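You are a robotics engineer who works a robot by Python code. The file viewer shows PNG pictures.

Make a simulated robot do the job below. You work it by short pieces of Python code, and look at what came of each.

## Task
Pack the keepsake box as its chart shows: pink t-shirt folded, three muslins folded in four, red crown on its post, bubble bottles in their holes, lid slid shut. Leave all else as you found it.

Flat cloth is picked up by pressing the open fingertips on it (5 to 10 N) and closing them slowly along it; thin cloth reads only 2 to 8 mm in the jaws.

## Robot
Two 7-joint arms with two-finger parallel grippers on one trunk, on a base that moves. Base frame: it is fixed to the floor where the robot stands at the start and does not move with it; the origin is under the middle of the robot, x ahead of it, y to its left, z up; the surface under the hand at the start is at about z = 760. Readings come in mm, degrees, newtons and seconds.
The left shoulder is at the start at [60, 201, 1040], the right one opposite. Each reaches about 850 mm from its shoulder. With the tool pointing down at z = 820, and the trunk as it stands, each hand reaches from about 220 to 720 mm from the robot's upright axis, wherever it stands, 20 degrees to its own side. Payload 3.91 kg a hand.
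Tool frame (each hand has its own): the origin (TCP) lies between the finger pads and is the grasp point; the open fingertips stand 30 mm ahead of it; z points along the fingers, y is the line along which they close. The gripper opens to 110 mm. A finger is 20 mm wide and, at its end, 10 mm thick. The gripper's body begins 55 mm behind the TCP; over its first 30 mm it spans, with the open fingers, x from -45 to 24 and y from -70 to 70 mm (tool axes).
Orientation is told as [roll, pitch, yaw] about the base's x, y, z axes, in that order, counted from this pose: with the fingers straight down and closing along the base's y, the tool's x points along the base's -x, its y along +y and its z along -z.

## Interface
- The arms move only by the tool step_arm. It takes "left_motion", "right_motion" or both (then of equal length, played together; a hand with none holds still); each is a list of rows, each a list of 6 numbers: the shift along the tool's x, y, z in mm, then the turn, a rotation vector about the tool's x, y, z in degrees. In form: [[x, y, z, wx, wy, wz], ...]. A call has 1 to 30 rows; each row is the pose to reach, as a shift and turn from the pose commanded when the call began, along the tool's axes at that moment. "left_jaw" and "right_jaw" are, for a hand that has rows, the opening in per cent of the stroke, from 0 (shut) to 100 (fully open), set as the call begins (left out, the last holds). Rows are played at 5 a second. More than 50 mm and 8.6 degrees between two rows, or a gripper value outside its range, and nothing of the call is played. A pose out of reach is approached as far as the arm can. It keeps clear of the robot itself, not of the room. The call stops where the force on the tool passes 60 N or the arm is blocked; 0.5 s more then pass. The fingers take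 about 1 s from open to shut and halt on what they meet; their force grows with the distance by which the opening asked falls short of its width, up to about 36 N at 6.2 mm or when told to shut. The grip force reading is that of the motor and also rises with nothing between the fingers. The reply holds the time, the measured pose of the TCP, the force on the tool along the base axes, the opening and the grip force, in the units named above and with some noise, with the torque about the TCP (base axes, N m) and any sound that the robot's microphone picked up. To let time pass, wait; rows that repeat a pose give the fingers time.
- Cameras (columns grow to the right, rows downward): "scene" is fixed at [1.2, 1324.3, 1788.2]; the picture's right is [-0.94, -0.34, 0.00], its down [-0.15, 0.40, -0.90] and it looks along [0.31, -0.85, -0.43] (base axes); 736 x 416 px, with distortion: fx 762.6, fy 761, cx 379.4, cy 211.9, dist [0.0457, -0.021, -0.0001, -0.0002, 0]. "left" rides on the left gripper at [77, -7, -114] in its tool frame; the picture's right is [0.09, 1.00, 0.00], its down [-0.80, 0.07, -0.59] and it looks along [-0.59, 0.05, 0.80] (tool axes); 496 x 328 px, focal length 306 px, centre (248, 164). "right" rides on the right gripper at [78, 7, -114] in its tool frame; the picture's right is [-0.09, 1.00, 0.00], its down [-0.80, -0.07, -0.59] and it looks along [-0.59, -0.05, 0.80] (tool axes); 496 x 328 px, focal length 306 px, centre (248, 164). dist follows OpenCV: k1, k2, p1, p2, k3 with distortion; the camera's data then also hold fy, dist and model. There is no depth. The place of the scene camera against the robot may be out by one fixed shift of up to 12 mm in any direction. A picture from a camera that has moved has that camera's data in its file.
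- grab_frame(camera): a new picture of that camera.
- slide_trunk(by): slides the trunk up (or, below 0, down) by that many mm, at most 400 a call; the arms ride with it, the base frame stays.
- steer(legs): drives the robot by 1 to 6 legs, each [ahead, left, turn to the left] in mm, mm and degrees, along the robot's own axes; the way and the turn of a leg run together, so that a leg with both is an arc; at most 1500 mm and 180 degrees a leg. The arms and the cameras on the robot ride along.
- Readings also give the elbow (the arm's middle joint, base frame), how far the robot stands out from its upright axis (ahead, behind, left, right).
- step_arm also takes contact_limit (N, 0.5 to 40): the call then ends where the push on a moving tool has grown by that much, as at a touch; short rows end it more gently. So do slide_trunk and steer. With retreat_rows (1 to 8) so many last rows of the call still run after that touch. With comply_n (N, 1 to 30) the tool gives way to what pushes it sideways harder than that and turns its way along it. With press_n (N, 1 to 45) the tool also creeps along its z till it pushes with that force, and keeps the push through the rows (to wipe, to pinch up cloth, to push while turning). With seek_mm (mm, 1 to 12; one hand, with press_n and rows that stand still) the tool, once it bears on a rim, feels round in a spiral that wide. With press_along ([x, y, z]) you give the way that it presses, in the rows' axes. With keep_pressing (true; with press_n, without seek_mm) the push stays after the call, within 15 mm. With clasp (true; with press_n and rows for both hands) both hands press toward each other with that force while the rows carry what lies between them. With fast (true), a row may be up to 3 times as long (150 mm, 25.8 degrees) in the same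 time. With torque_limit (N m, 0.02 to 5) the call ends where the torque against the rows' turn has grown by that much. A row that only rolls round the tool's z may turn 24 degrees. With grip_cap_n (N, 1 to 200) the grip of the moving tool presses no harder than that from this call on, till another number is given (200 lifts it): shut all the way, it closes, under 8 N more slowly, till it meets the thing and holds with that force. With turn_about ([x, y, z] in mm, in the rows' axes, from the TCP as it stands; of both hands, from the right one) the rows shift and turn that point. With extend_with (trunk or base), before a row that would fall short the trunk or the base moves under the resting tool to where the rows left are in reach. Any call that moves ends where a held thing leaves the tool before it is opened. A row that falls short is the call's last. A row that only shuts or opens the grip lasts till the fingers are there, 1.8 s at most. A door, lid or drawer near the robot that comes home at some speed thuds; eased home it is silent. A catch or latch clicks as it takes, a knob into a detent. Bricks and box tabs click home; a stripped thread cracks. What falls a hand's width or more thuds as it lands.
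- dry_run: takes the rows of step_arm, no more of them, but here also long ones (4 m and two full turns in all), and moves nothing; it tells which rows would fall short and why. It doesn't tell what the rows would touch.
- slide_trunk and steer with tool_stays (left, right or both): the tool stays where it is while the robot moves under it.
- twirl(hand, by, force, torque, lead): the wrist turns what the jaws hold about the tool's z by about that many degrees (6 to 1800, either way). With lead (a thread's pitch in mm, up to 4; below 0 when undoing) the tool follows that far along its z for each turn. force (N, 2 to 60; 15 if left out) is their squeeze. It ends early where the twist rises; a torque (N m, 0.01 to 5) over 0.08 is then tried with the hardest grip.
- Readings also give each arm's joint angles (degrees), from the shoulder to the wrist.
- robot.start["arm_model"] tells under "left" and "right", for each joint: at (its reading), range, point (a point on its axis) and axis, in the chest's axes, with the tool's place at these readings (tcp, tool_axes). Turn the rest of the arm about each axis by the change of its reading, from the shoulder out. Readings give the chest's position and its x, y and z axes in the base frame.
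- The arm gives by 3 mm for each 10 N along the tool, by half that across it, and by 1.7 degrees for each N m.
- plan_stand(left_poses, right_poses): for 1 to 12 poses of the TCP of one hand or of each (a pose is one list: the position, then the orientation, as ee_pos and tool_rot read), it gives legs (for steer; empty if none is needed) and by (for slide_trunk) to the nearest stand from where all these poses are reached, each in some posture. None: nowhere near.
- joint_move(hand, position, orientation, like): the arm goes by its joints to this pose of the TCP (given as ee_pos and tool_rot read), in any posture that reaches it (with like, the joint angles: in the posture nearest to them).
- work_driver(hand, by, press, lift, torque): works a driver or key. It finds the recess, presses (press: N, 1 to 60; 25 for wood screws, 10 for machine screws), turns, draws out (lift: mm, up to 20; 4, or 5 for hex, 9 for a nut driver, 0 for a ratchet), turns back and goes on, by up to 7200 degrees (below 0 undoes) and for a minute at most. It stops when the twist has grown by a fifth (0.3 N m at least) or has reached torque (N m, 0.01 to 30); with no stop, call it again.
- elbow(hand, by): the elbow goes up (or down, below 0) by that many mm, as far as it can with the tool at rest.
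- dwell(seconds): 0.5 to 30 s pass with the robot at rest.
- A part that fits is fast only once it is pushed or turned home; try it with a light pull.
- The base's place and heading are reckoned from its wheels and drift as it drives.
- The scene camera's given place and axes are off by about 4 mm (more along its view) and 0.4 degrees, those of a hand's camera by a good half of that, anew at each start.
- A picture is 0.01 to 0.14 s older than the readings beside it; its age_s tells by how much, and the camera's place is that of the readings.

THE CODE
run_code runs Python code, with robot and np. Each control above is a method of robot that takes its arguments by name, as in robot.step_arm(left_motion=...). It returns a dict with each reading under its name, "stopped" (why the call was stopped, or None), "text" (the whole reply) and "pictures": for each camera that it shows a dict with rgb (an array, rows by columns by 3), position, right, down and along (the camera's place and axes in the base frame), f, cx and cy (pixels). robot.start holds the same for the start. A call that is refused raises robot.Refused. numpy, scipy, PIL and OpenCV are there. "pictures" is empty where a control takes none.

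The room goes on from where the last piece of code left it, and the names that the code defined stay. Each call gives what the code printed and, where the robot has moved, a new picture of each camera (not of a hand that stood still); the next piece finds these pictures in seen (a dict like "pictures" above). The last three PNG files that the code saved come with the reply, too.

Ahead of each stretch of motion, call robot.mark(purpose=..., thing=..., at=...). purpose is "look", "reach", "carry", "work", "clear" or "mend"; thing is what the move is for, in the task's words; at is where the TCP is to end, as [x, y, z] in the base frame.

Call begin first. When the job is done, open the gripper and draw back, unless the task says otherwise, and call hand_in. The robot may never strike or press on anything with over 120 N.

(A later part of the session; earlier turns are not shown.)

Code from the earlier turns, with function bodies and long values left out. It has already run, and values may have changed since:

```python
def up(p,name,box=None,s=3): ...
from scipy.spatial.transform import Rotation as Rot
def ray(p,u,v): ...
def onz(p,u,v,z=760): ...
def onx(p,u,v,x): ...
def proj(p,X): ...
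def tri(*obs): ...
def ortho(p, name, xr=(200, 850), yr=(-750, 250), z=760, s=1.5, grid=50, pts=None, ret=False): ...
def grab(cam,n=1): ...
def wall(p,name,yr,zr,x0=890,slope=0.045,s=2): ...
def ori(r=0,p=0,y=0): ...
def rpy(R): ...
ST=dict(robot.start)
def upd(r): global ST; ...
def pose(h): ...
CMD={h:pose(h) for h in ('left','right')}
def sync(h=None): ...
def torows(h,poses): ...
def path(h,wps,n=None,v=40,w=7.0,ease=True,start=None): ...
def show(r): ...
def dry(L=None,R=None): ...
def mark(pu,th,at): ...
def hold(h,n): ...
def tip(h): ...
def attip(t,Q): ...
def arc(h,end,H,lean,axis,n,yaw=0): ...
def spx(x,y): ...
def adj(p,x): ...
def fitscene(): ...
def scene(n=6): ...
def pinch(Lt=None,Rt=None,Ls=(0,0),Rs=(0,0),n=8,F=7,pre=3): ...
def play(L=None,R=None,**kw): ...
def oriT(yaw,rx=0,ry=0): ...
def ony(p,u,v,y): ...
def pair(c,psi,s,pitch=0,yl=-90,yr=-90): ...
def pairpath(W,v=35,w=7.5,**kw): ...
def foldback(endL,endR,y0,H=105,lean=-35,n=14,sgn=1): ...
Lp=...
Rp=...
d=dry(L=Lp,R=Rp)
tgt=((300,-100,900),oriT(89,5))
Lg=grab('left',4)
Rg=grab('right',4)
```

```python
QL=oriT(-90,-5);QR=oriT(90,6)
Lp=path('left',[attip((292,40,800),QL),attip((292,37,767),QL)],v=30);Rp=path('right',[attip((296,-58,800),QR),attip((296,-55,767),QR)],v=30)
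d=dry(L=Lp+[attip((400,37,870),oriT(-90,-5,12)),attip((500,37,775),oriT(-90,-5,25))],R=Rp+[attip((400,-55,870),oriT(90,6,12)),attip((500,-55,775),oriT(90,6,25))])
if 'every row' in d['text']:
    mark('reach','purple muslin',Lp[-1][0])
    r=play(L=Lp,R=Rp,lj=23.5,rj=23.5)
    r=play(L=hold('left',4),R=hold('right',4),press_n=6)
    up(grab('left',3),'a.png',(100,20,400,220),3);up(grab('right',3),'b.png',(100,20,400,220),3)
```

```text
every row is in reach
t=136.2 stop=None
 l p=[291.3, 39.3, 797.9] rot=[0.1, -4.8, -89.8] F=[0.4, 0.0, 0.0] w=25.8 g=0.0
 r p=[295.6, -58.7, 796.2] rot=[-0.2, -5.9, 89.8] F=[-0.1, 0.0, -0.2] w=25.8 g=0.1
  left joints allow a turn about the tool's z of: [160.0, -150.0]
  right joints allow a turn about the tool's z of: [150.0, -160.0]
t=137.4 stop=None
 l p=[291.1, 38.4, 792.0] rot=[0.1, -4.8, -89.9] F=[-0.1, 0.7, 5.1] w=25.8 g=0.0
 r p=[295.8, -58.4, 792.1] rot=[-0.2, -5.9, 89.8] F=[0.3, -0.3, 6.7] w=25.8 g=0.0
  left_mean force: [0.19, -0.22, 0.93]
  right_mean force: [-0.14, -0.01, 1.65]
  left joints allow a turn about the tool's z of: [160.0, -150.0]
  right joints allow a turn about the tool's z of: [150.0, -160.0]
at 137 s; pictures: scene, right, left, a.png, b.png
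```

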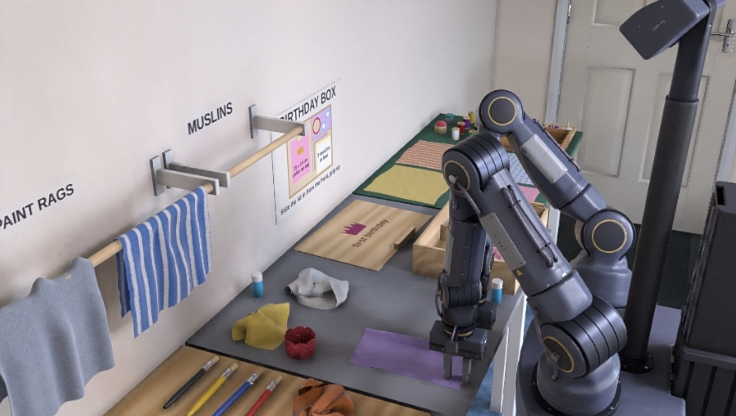

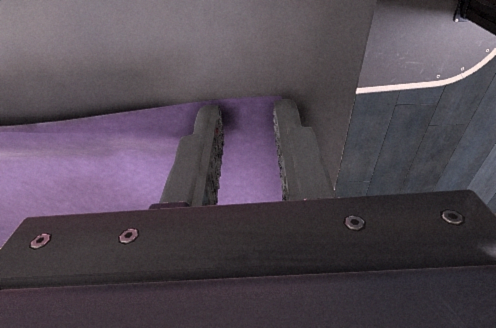

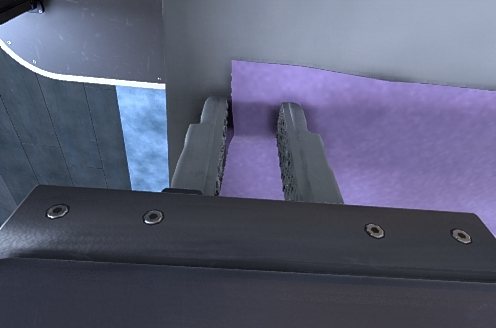

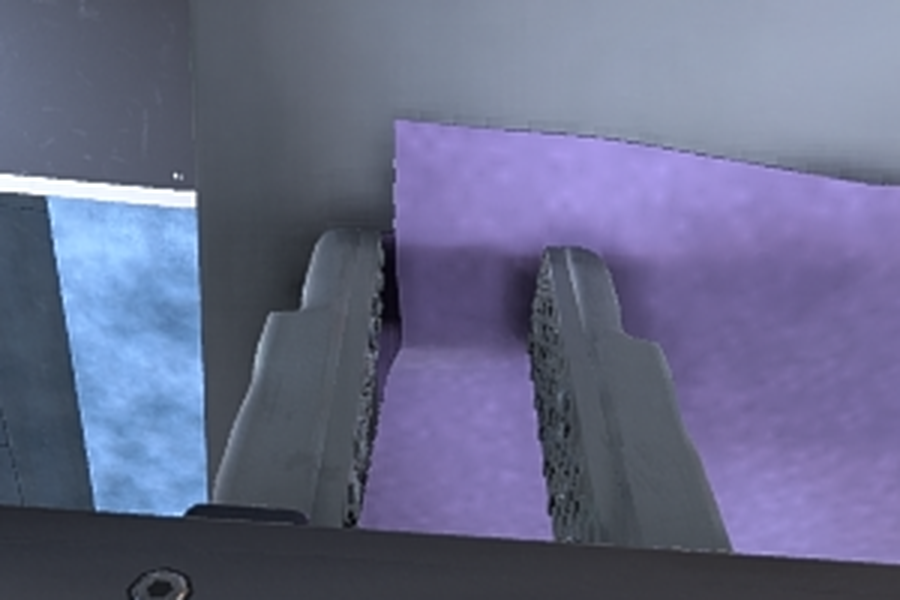

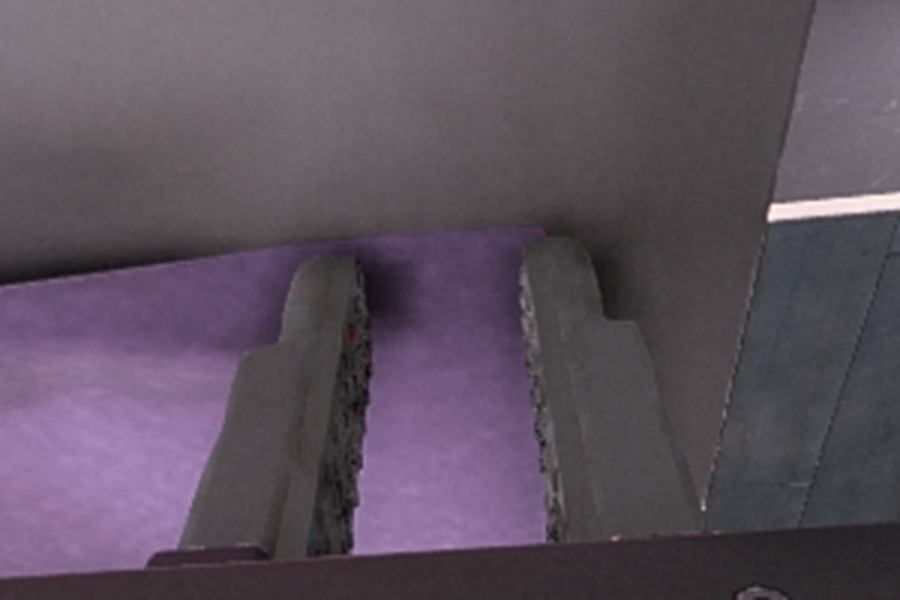

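```python
mark('work','purple muslin',CMD['left'][0]+[10,0,0])
tl=tip('left');QL=oriT(-90,-5,-2)
L=[attip(tl,QL)]+[attip(tl+[10*(i+1)/8,0,0],QL) for i in range(8)]
R=[CMD['right']]+path('right',[(CMD['right'][0]+[10,0,0],None)],n=8,ease=False)
r=play(L=L,R=R,lj=0,rj=0,press_n=6,grip_cap_n=7)
up(grab('left',3),'a.png',(100,20,400,220),3);up(grab('right',3),'b.png',(100,20,400,220),3)
```

```text
t=139.7 stop=None
 l p=[300.4, 38.3, 791.9] rot=[1.8, -5.2, -90.1] F=[0.3, -0.2, 4.6] w=8.2 g=27.0
 r p=[304.7, -57.8, 792.1] rot=[0.0, -5.8, 89.8] F=[-1.8, -0.6, 6.8] w=0.0 g=19.9
  left joints allow a turn about the tool's z of: [160.0, -150.0]
  right joints allow a turn about the tool's z of: [140.0, -170.0]
at 140 s; pictures: scene, right, left, a.png, b.png
```

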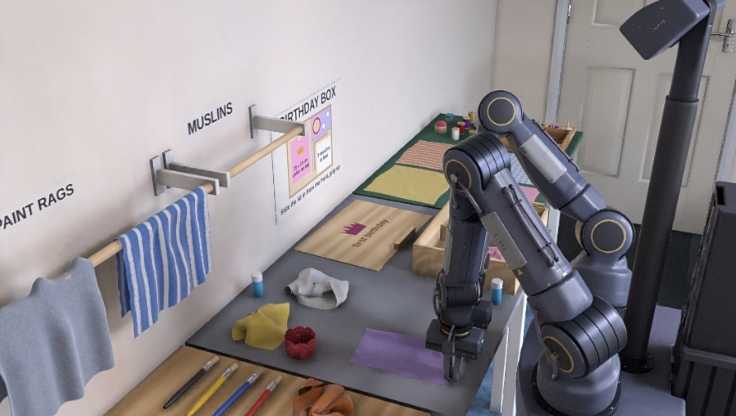

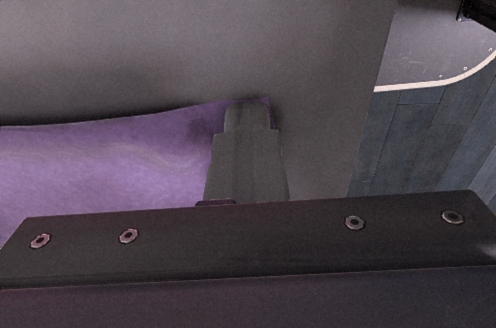

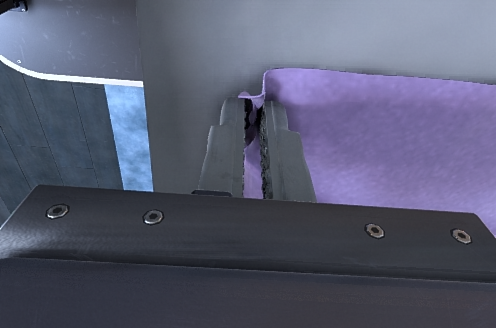

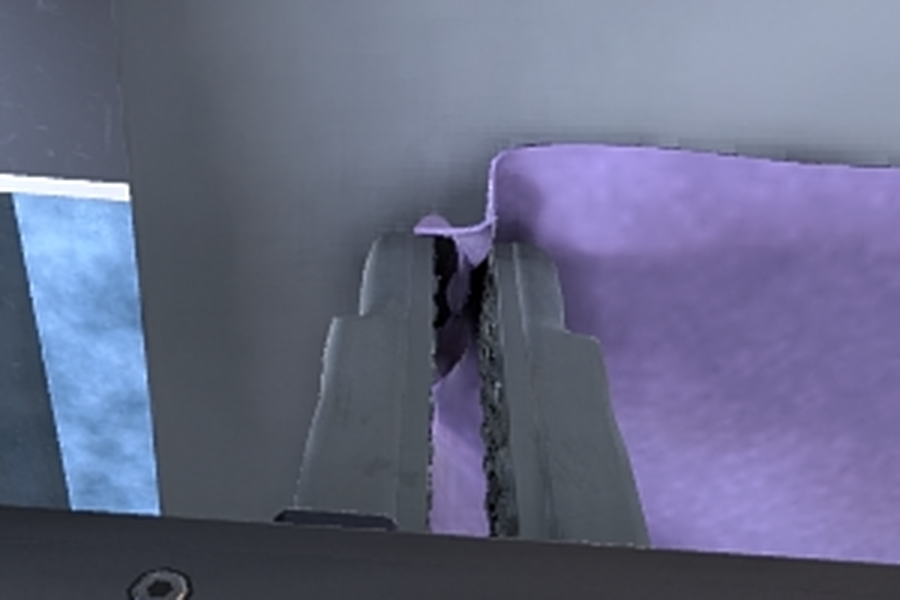

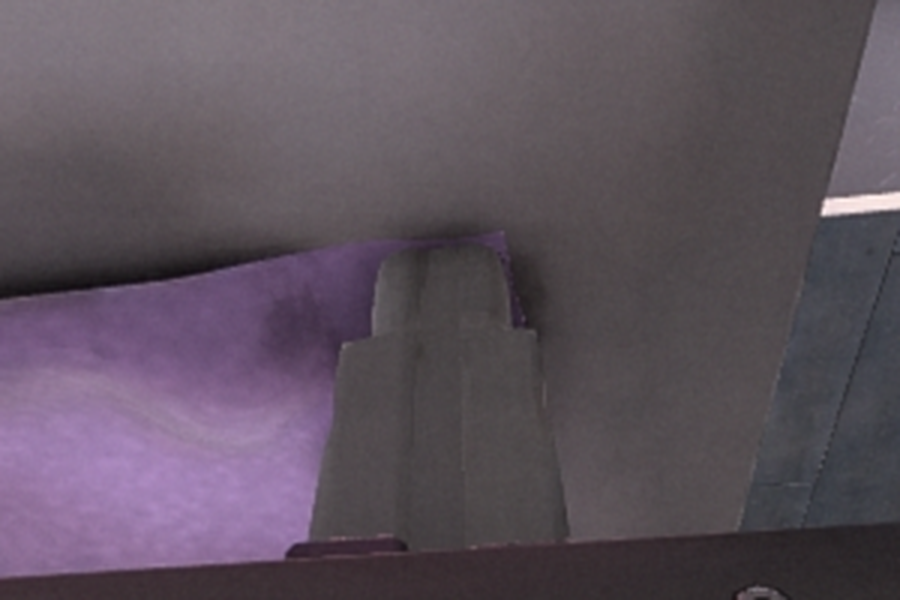

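```python
mark('mend','purple muslin',CMD['right'][0]+[10,0,10])
r=play(L=hold('left',3),R=path('right',[(CMD['right'][0]+[0,0,8],None),(CMD['right'][0]+[8,0,12],None)],n=3,ease=False),lj=0,rj=27,grip_cap_n=25)
Rg=grab('right',4);ortho(Rg,'b.png',(240,380),(-100,40),z=762,s=6,grid=10);up(grab('left',3),'a.png',(100,20,400,220),3);up(Rg,'c.png',(100,20,400,220),3)
```

```text
t=140.8 stop=None
 l p=[300.7, 38.3, 791.8] rot=[2.0, -4.9, -90.0] F=[0.9, -0.1, 4.6] w=8.5 g=21.9
 r p=[313.4, -58.8, 801.9] rot=[0.0, -5.8, 89.8] F=[-0.3, 0.2, -0.2] w=29.9 g=0.0
  left joints allow a turn about the tool's z of: [180.0, -300.0]
  right joints allow a turn about the tool's z of: [140.0, -170.0]
at 141 s; pictures: scene, right, b.png, a.png, c.png
```

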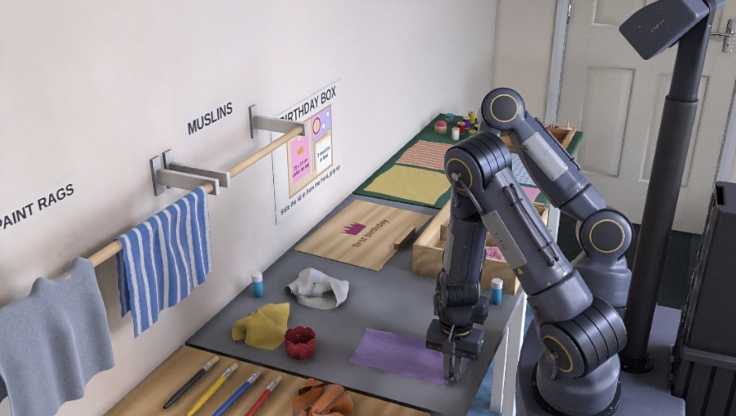

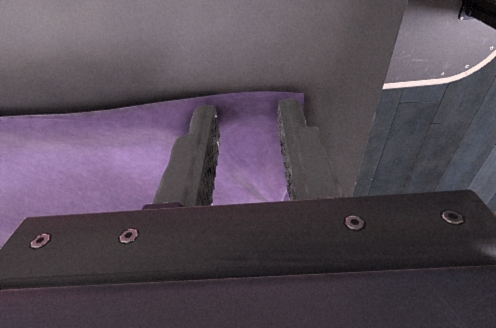

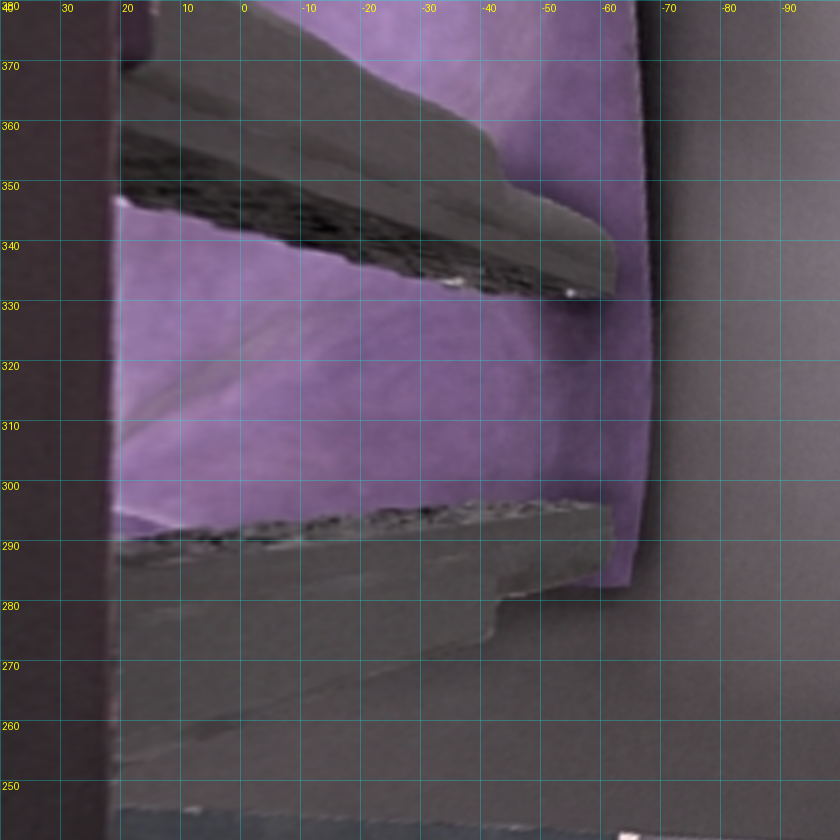

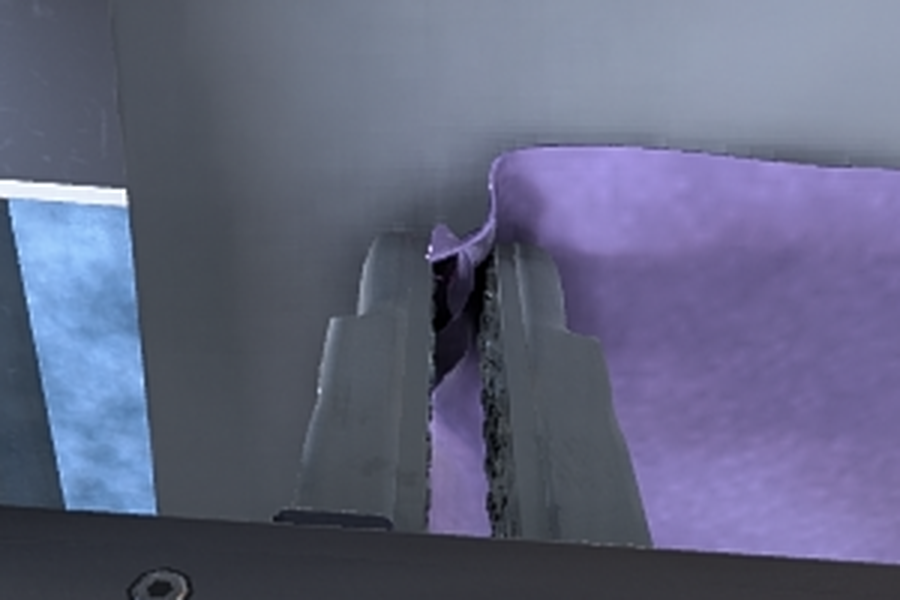

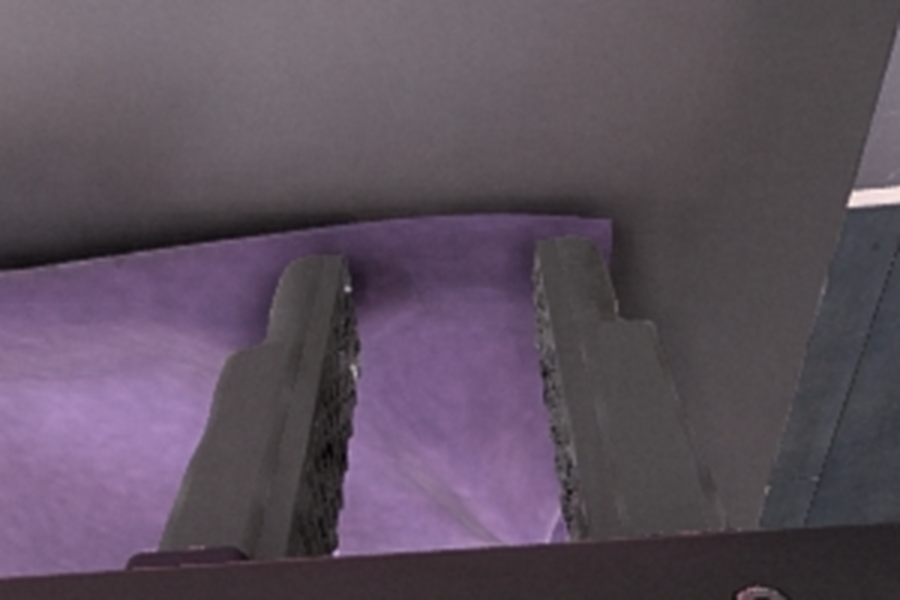

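```python
QR=oriT(90,4)
r=play(R=path('right',[attip((308,-56,766),QR)],n=1),quiet=True)
r=play(R=hold('right',4),press_n=9)
r=play(R=path('right',[(CMD['right'][0]+[6,0,0],None)],n=9,ease=False),rj=0,press_n=9,grip_cap_n=7)
up(grab('right',3),'c.png',(100,20,400,220),3)
```

```text
t=142.4 stop=None
 l p=[300.6, 38.3, 791.8] rot=[2.1, -4.9, -90.0] F=[1.2, -0.3, 4.8] w=8.5 g=22.1
 r p=[308.1, -57.4, 791.7] rot=[-0.2, -4.1, 90.3] F=[-0.9, -1.1, 12.5] w=30.3 g=0.3
  left_mean force: [0.91, -0.34, 4.65]
  right_mean force: [-0.45, -0.08, 3.61]
  right joints allow a turn about the tool's z of: [140.0, -170.0]
t=146.4 stop=None
 l p=[300.7, 38.3, 791.8] rot=[2.0, -4.9, -90.0] F=[0.8, -0.3, 4.5] w=8.5 g=21.6
 r p=[312.9, -57.2, 791.7] rot=[-0.2, -3.9, 90.5] F=[-2.4, 0.1, 8.3] w=3.7 g=7.7
  right joints allow a turn about the tool's z of: [140.0, -170.0]
at 146 s; pictures: scene, right, c.png
```

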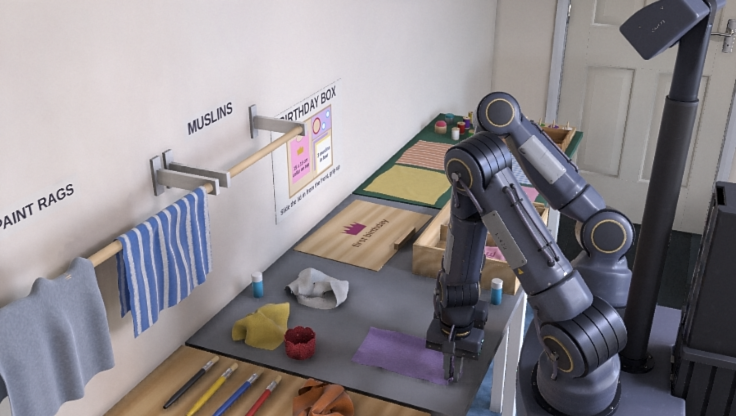

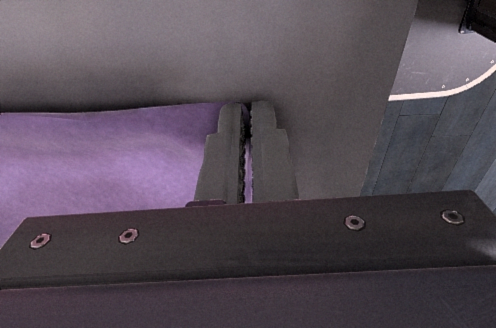

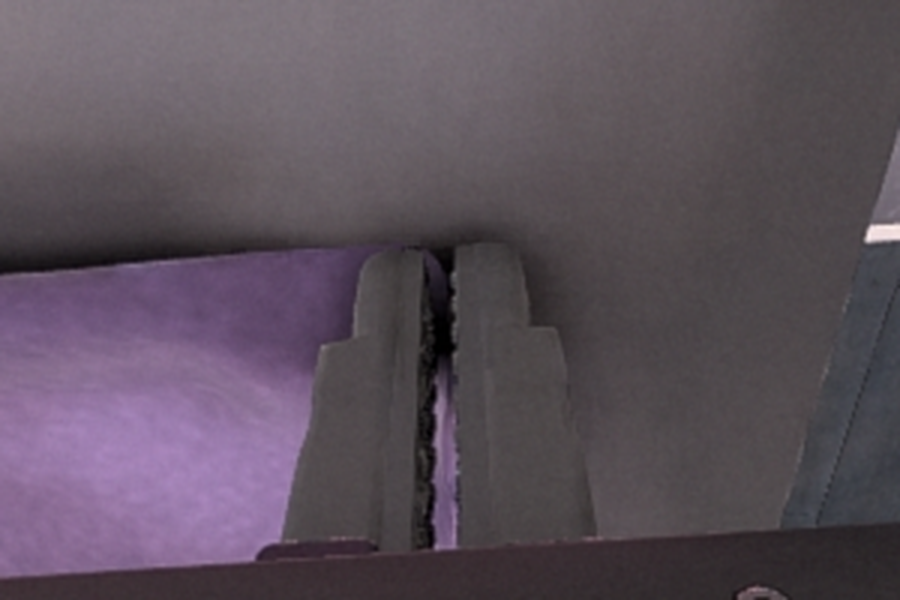

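```python
S=scene();ortho(S,'a.png',(220,620),(-200,150),z=762,s=2.2,grid=20)
ay=[0,1,0]
Lp=arc('left',(490,36,776),82,28,ay,16);Rp=arc('right',(480,-57,776),74,28,ay,16)
d=dry(L=Lp,R=Rp)
if 'every row' in d['text']:
    mark('work','purple muslin',Lp[-1][0])
    r=play(L=Lp,R=Rp,grip_cap_n=25)
    S=scene();up(S,'c.png',(290,240,530,400),5)
    Lg=grab('left',3);Rg=grab('right',3)
    a=ortho(Lg,'',(360,580),(-120,120),z=763,s=3,ret=True);ortho(Rg,'b.png',(360,580),(-120,120),z=763,s=3,grid=20);ortho(Lg,'a.png',(360,580),(-120,120),z=763,s=3,grid=20)
```

```text
every row is in reach
t=150.0 stop=None
 l p=[502.0, 38.8, 801.3] rot=[-26.1, -4.5, -87.8] F=[0.3, 0.3, -0.1] w=8.5 g=21.7
 r p=[494.8, -60.1, 799.5] rot=[27.8, -3.7, 88.3] F=[0.0, 0.0, 0.1] w=3.1 g=19.1
  left joints allow a turn about the tool's z of: [120.0, -150.0]
  right joints allow a turn about the tool's z of: [150.0, -130.0]
at 150 s; pictures: scene, right, left, c.png, b.png, a.png
```

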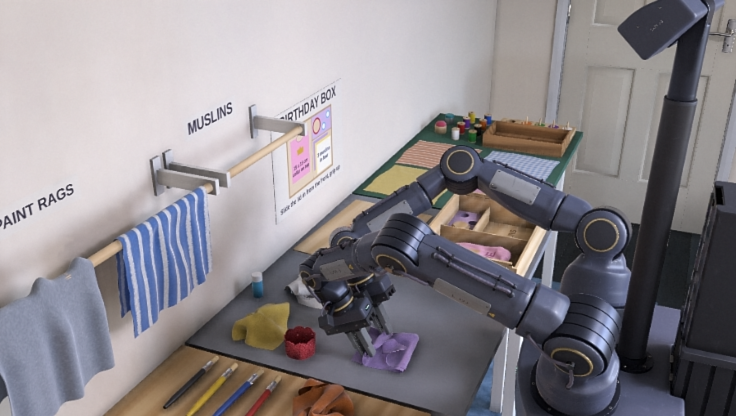

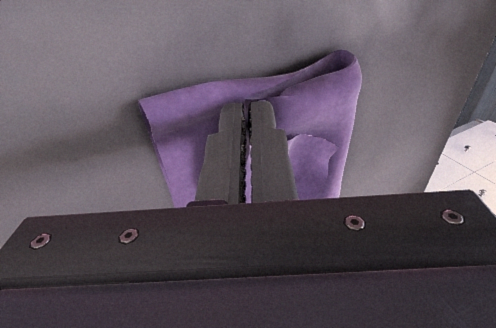

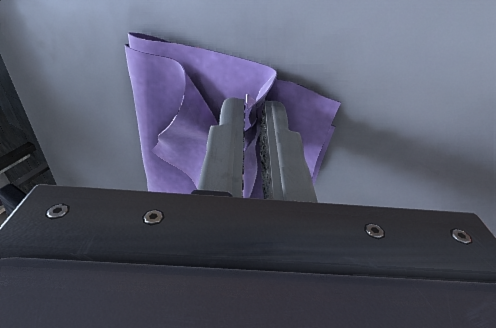

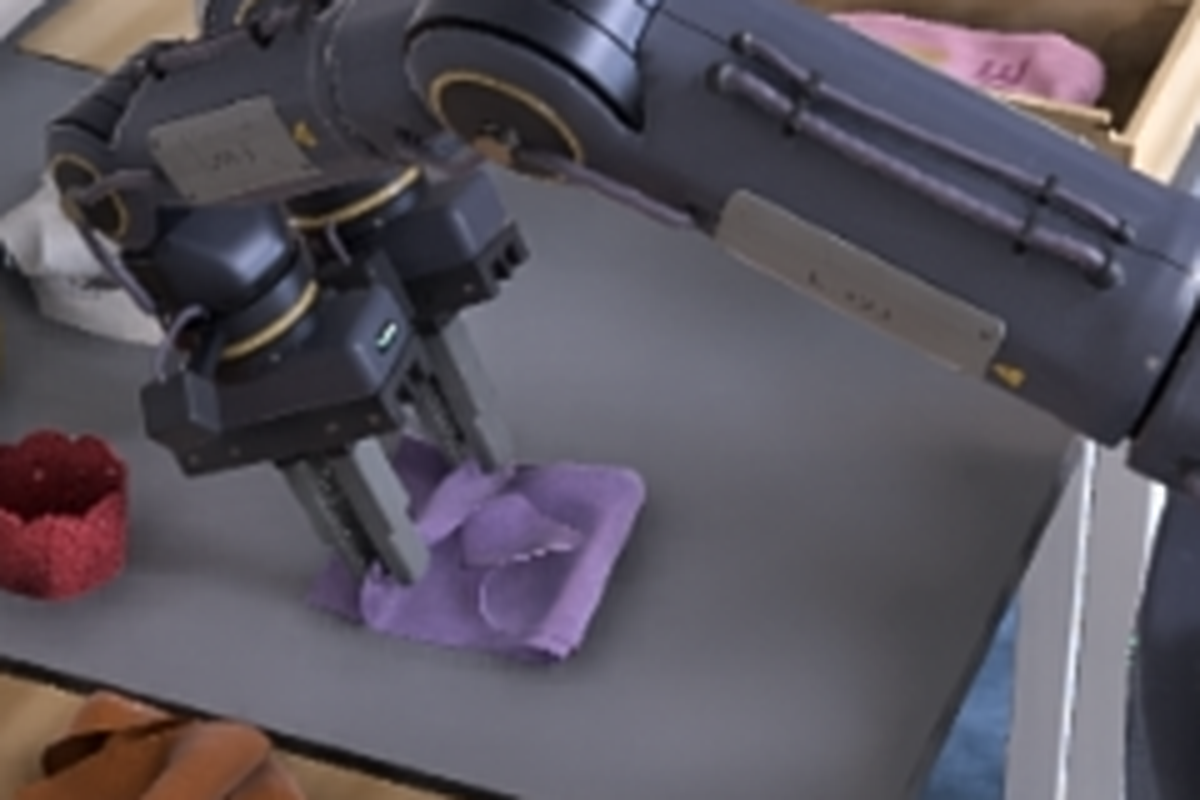

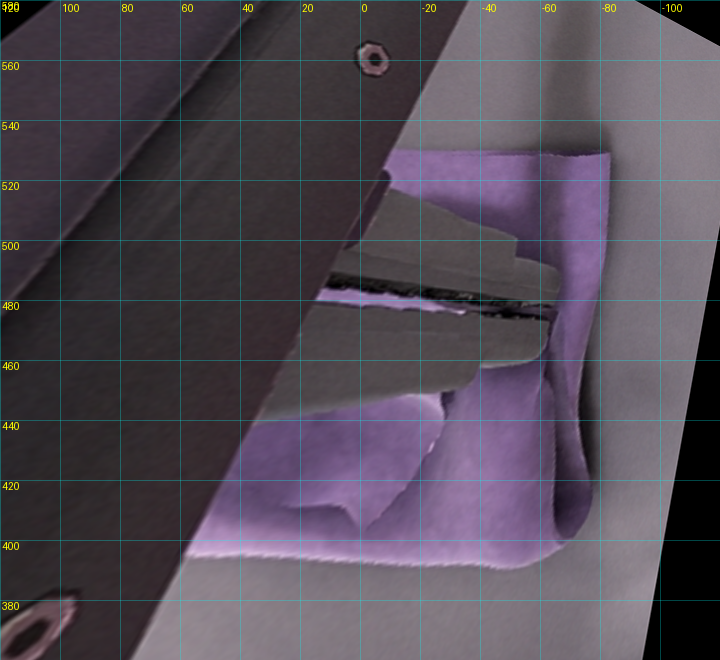

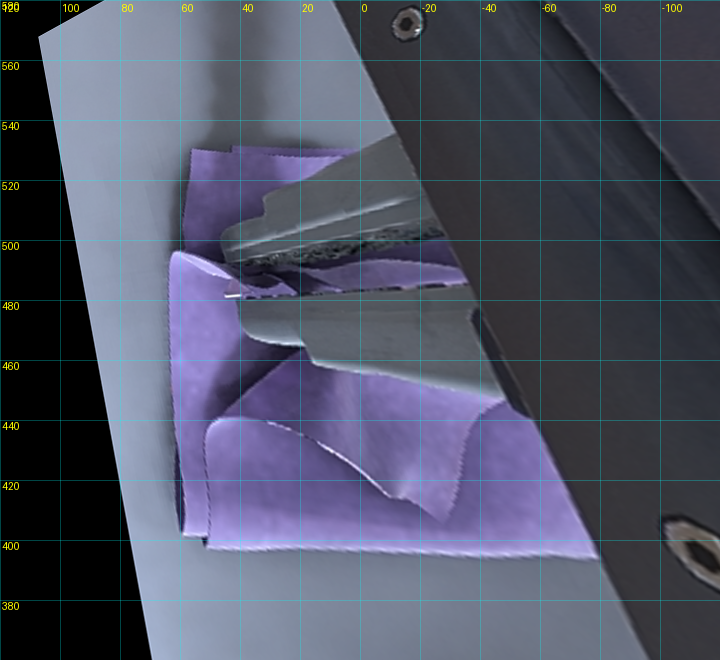

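```python
mark('clear','purple muslin',(440,50,900))
Lp=path('left',[attip((497,36,774),oriT(-90,-5,18)),attip((524,36,772),oriT(-90,-5,6))],n=5,ease=False)
Rp=path('right',[attip((488,-57,774),oriT(90,4,18)),attip((524,-60,772),oriT(90,4,6))],n=5,ease=False)
Lp+=path('left',[((525,45,850),oriT(-90,-5)),((440,55,905),oriT(-90,0))],start=Lp[-1],n=6)
Rp+=path('right',[((525,-75,850),oriT(90,4)),((440,-170,910),oriT(90,0))],start=Rp[-1],n=6)
r=play(L=Lp,R=Rp,lj=18,rj=16)
S=scene();up(S,'c.png',(335,310,445,390),10)
Lg=grab('left',3);Rg=grab('right',3)
up(Lg,'a.png',(100,0,400,200),4);up(Rg,'b.png',(100,0,400,200),4)
```

```text
t=152.7 stop=None
 l p=[440.1, 55.2, 902.5] rot=[0.0, -0.1, -90.0] F=[0.9, -0.2, 0.0] w=19.4 g=0.1
 r p=[441.1, -170.3, 909.5] rot=[0.0, -0.1, 89.8] F=[-0.1, 0.2, -0.1] w=18.0 g=0.1
  left joints allow a turn about the tool's z of: [150.0, -290.0]
  right joints allow a turn about the tool's z of: [310.0, -140.0]
at 153 s; pictures: scene, right, left, c.png, a.png, b.png
```

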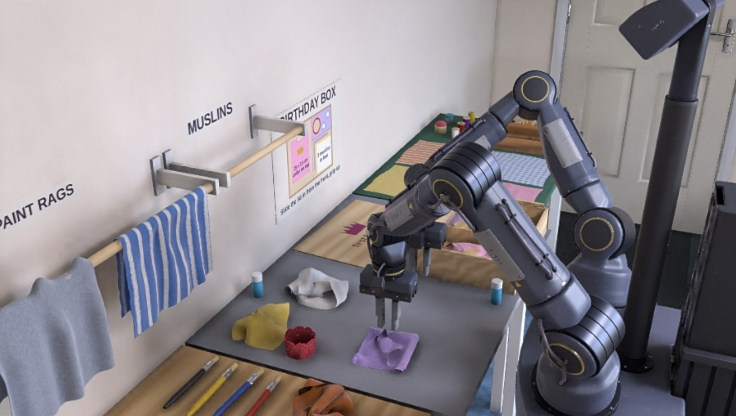

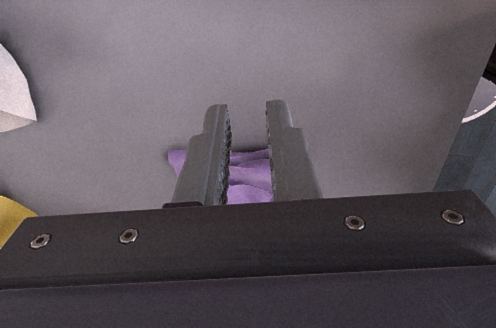

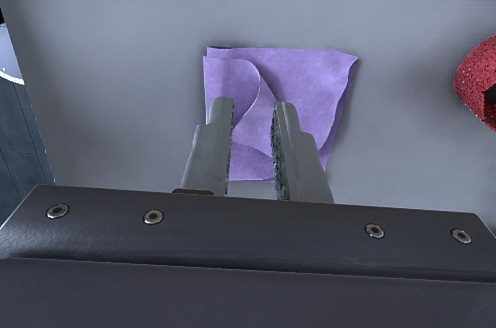

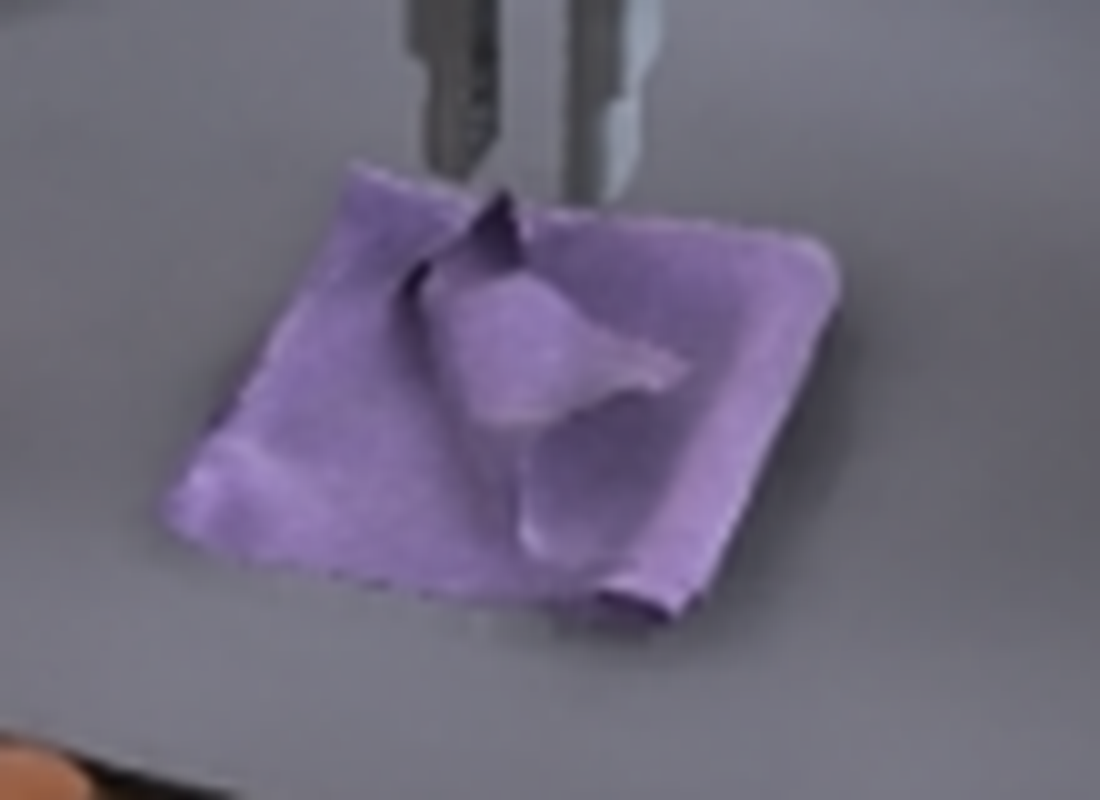

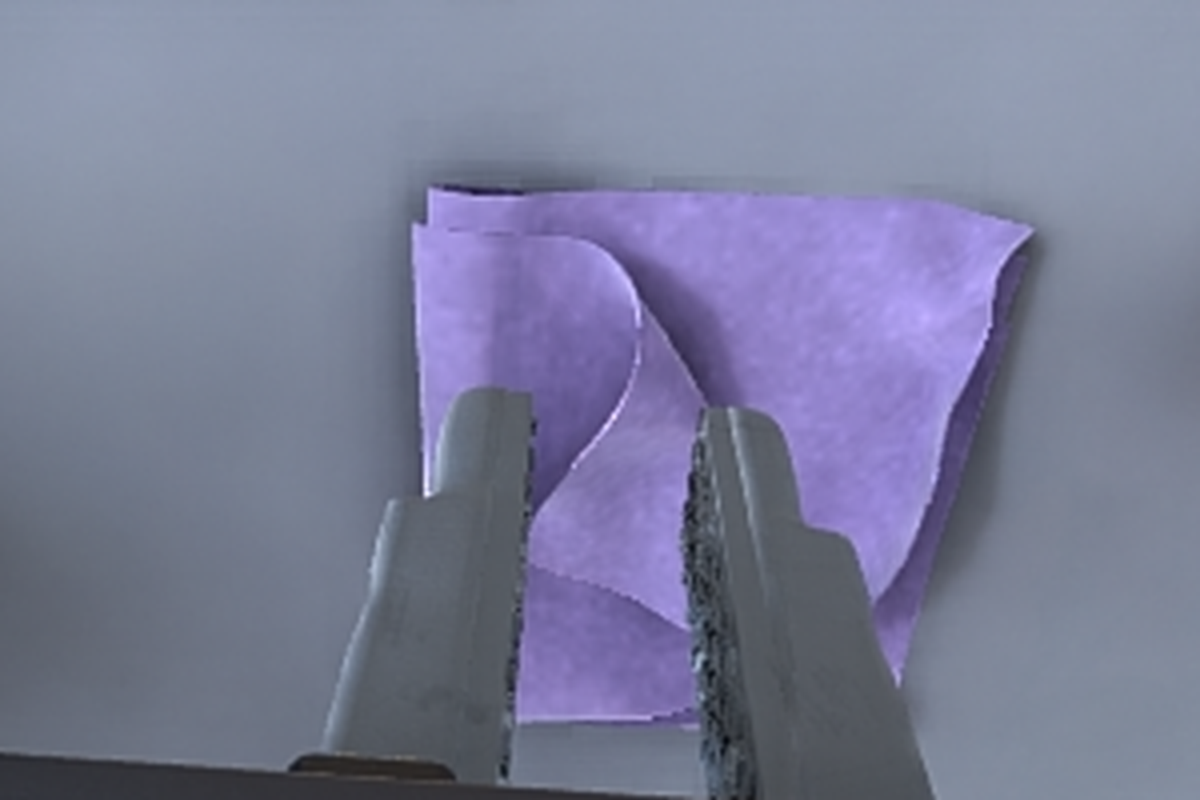

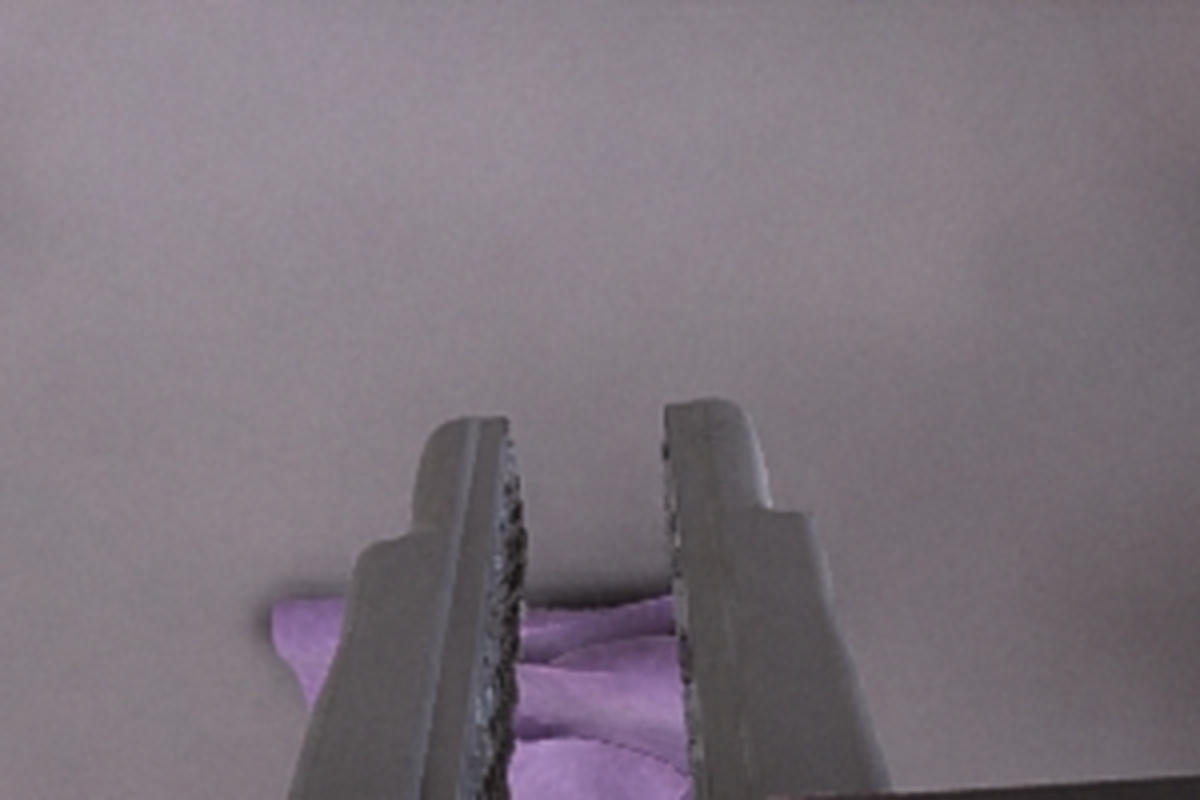

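```python
QR=oriT(90,0,-7)
Lp=path('left',[((500,90,940),oriT(-50,0,-5)),((620,60,960),oriT(-10,0,-12))],w=8)
Rp=path('right',[((425,-150,905),oriT(90,0,-3)),attip((406,-8,825),QR)],n=len(Lp))
d=dry(L=Lp,R=Rp)
if 'every row' in d['text']:
    mark('reach','purple muslin',Rp[-1][0])
    r=play(L=Lp,R=Rp,lj=40,rj=27)
    Rg=grab('right',4);LY=grab('left',4);up(LY,'a.png',(0,0,496,220),3);ortho(Rg,'b.png',(360,560),(-110,110),z=775,s=4,grid=10)
```

```text
every row is in reach
t=156.2 stop=None
 l p=[620.2, 59.5, 959.8] rot=[2.3, -11.9, -10.5] F=[0.4, -0.1, -0.3] w=44.5 g=0.2
 r p=[404.3, -8.6, 854.6] rot=[-6.7, -0.1, 89.7] F=[-0.2, 0.1, -0.4] w=29.9 g=0.0
  left joints allow a turn about the tool's z of: [200.0, -190.0]
  right joints allow a turn about the tool's z of: [280.0, -170.0]
at 156 s; pictures: scene, right, left, a.png, b.png
```

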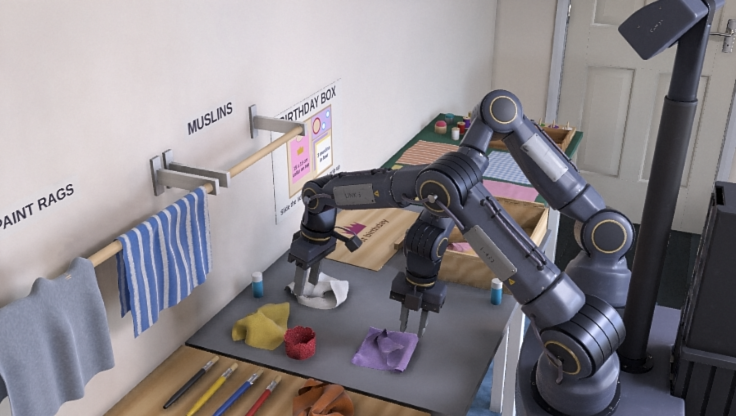

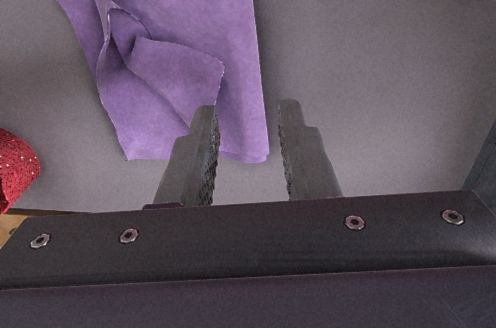

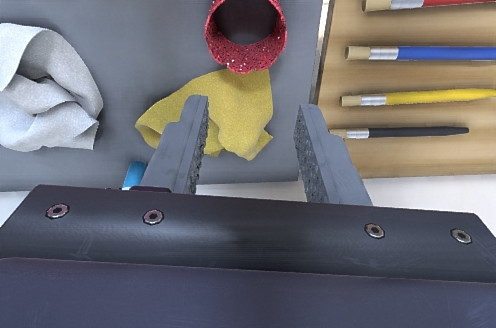

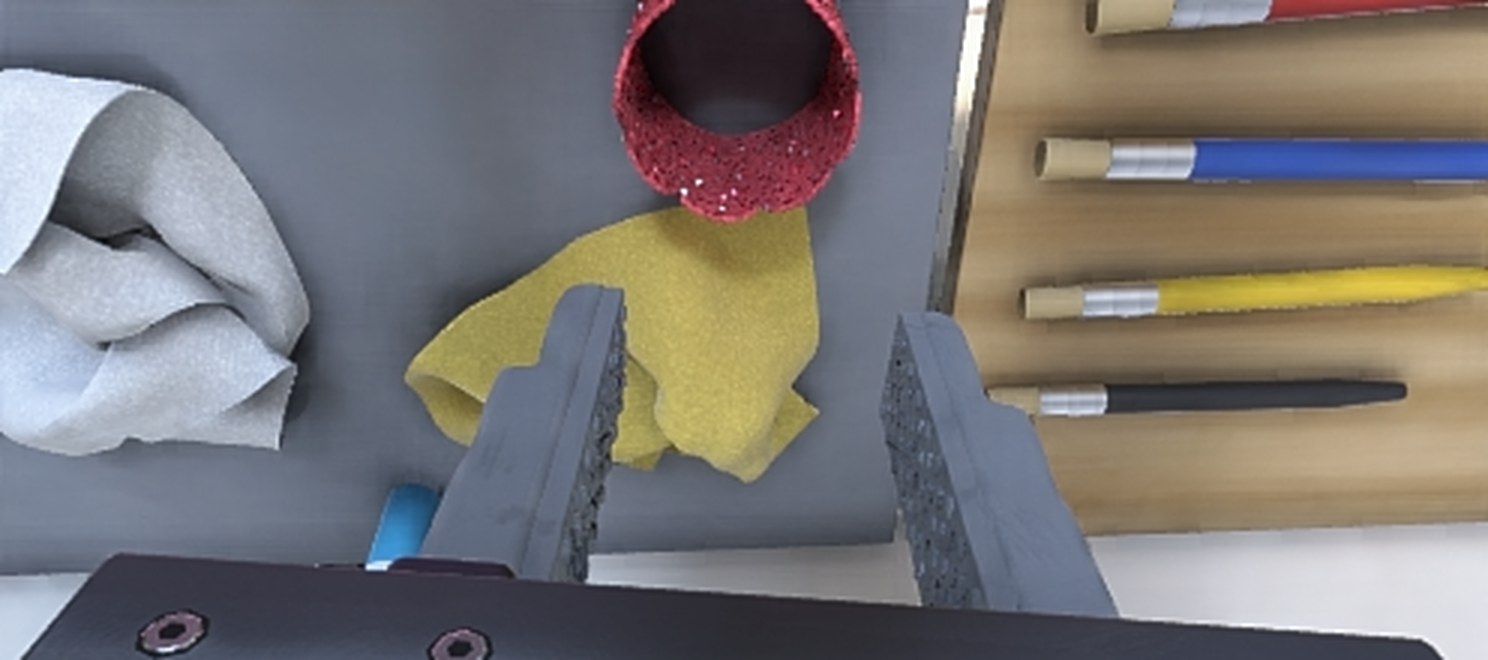

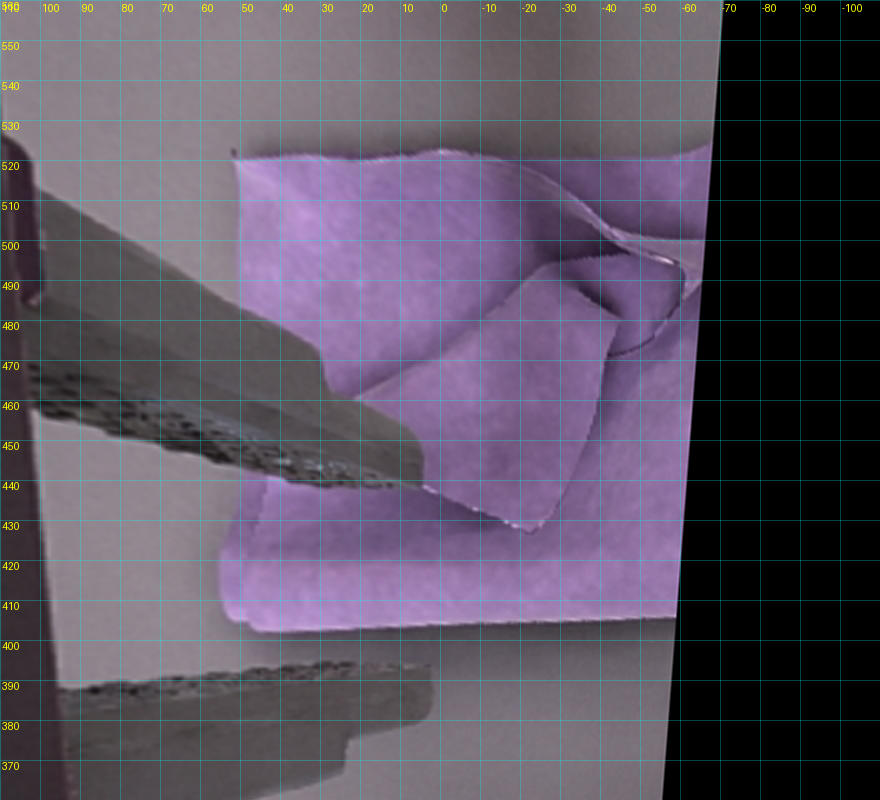

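```python
QR=oriT(92,0,-6)
mark('reach','purple muslin',(408,-7,795))
r=play(R=path('right',[attip((410.5,-7,770),QR)],v=25),quiet=True)
r=play(R=hold('right',4),press_n=5)
r=play(R=path('right',[(CMD['right'][0]+[8,0,0],None)],n=9,ease=False),rj=0,press_n=5,grip_cap_n=7)
up(grab('right',3),'a.png',(100,0,400,220),3)
```

```text
t=158.7 stop=None
 l p=[620.1, 59.5, 959.8] rot=[2.3, -11.9, -10.5] F=[0.4, -0.1, -0.3] w=44.5 g=0.0
 r p=[406.7, -6.0, 793.1] rot=[-6.0, 0.1, 91.4] F=[-0.2, 0.1, -0.4] w=29.9 g=0.1
  left_mean force: [0.43, -0.06, -0.33]
  right_mean force: [-0.12, 0.18, -0.38]
  right joints allow a turn about the tool's z of: [280.0, -170.0]
t=162.5 stop=None
 l p=[620.1, 58.7, 960.0] rot=[2.3, -11.9, -10.5] F=[0.5, 0.0, -0.1] w=44.5 g=0.0
 r p=[414.8, -5.8, 792.9] rot=[-6.1, 0.1, 91.7] F=[-1.6, 0.2, 4.6] w=8.5 g=6.9
  right joints allow a turn about the tool's z of: [280.0, -160.0]
at 162 s; pictures: scene, right, a.png
```

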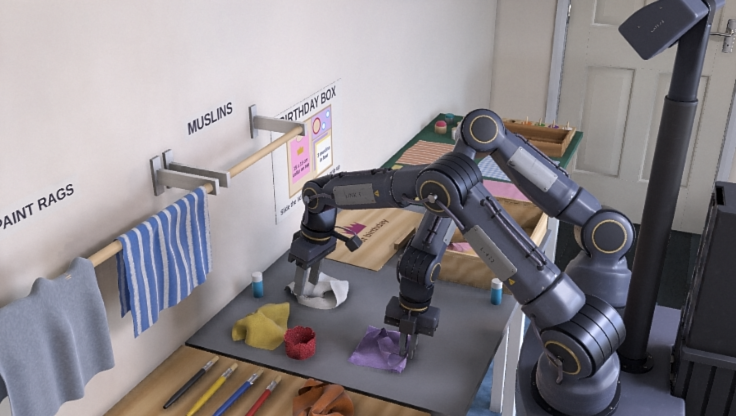

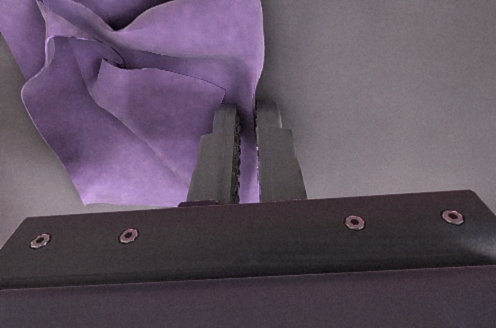

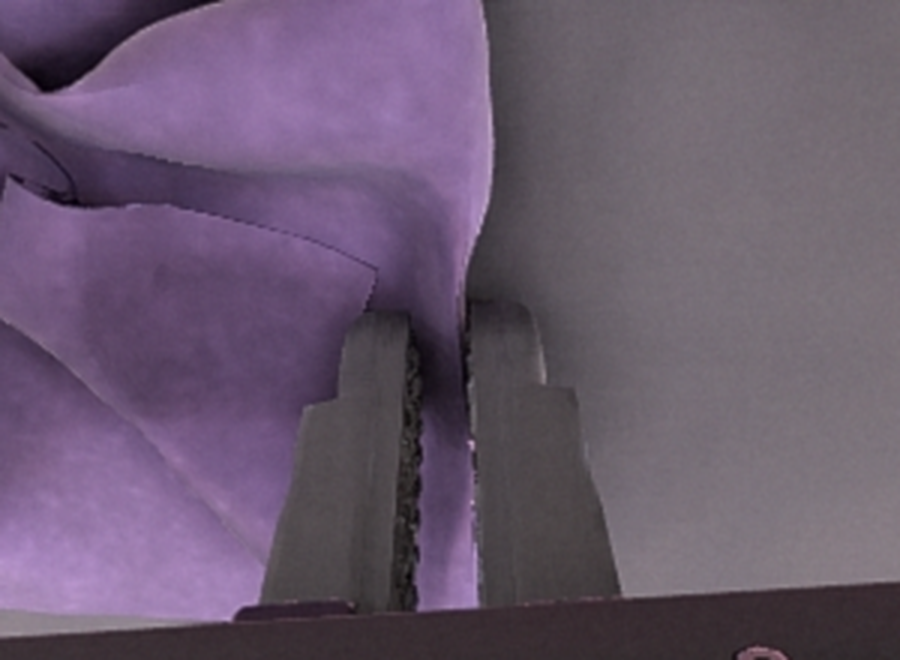

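```python
mark('carry','purple muslin',(440,-150,1000))
r=play(R=hold('right',1),rj=0,grip_cap_n=20)
Rp=path('right',[attip((428,-7,820),oriT(91,0,-3)),attip((455,-15,890),oriT(88)),attip((440,-130,960),oriT(70))],v=25)
r=play(R=Rp)
up(grab('right',3),'a.png',(100,0,400,220),3);S=scene();up(S,'c.png',(350,210,480,350),7)
```

```text
t=163.1 stop=None
 l p=[620.0, 58.8, 960.0] rot=[2.3, -12.0, -10.5] F=[0.4, 0.2, 0.1] w=44.5 g=0.0
 r p=[415.1, -5.5, 794.9] rot=[-6.1, -0.1, 91.7] F=[-2.2, 0.9, 9.8] w=6.1 g=18.6
  left_mean force: [0.5, 0.08, -0.06]
  right_mean force: [-1.9, 0.59, 7.58]
  right joints allow a turn about the tool's z of: [280.0, -160.0]
t=166.1 stop=None
 l p=[620.3, 58.6, 960.2] rot=[2.4, -11.9, -10.5] F=[0.4, 0.2, -0.1] w=44.5 g=0.1
 r p=[441.5, -130.9, 987.6] rot=[0.3, 0.0, 70.2] F=[-0.2, 0.2, -0.4] w=2.4 g=20.3
  right joints allow a turn about the tool's z of: [280.0, -160.0]
at 167 s; pictures: scene, right, a.png, c.png
```

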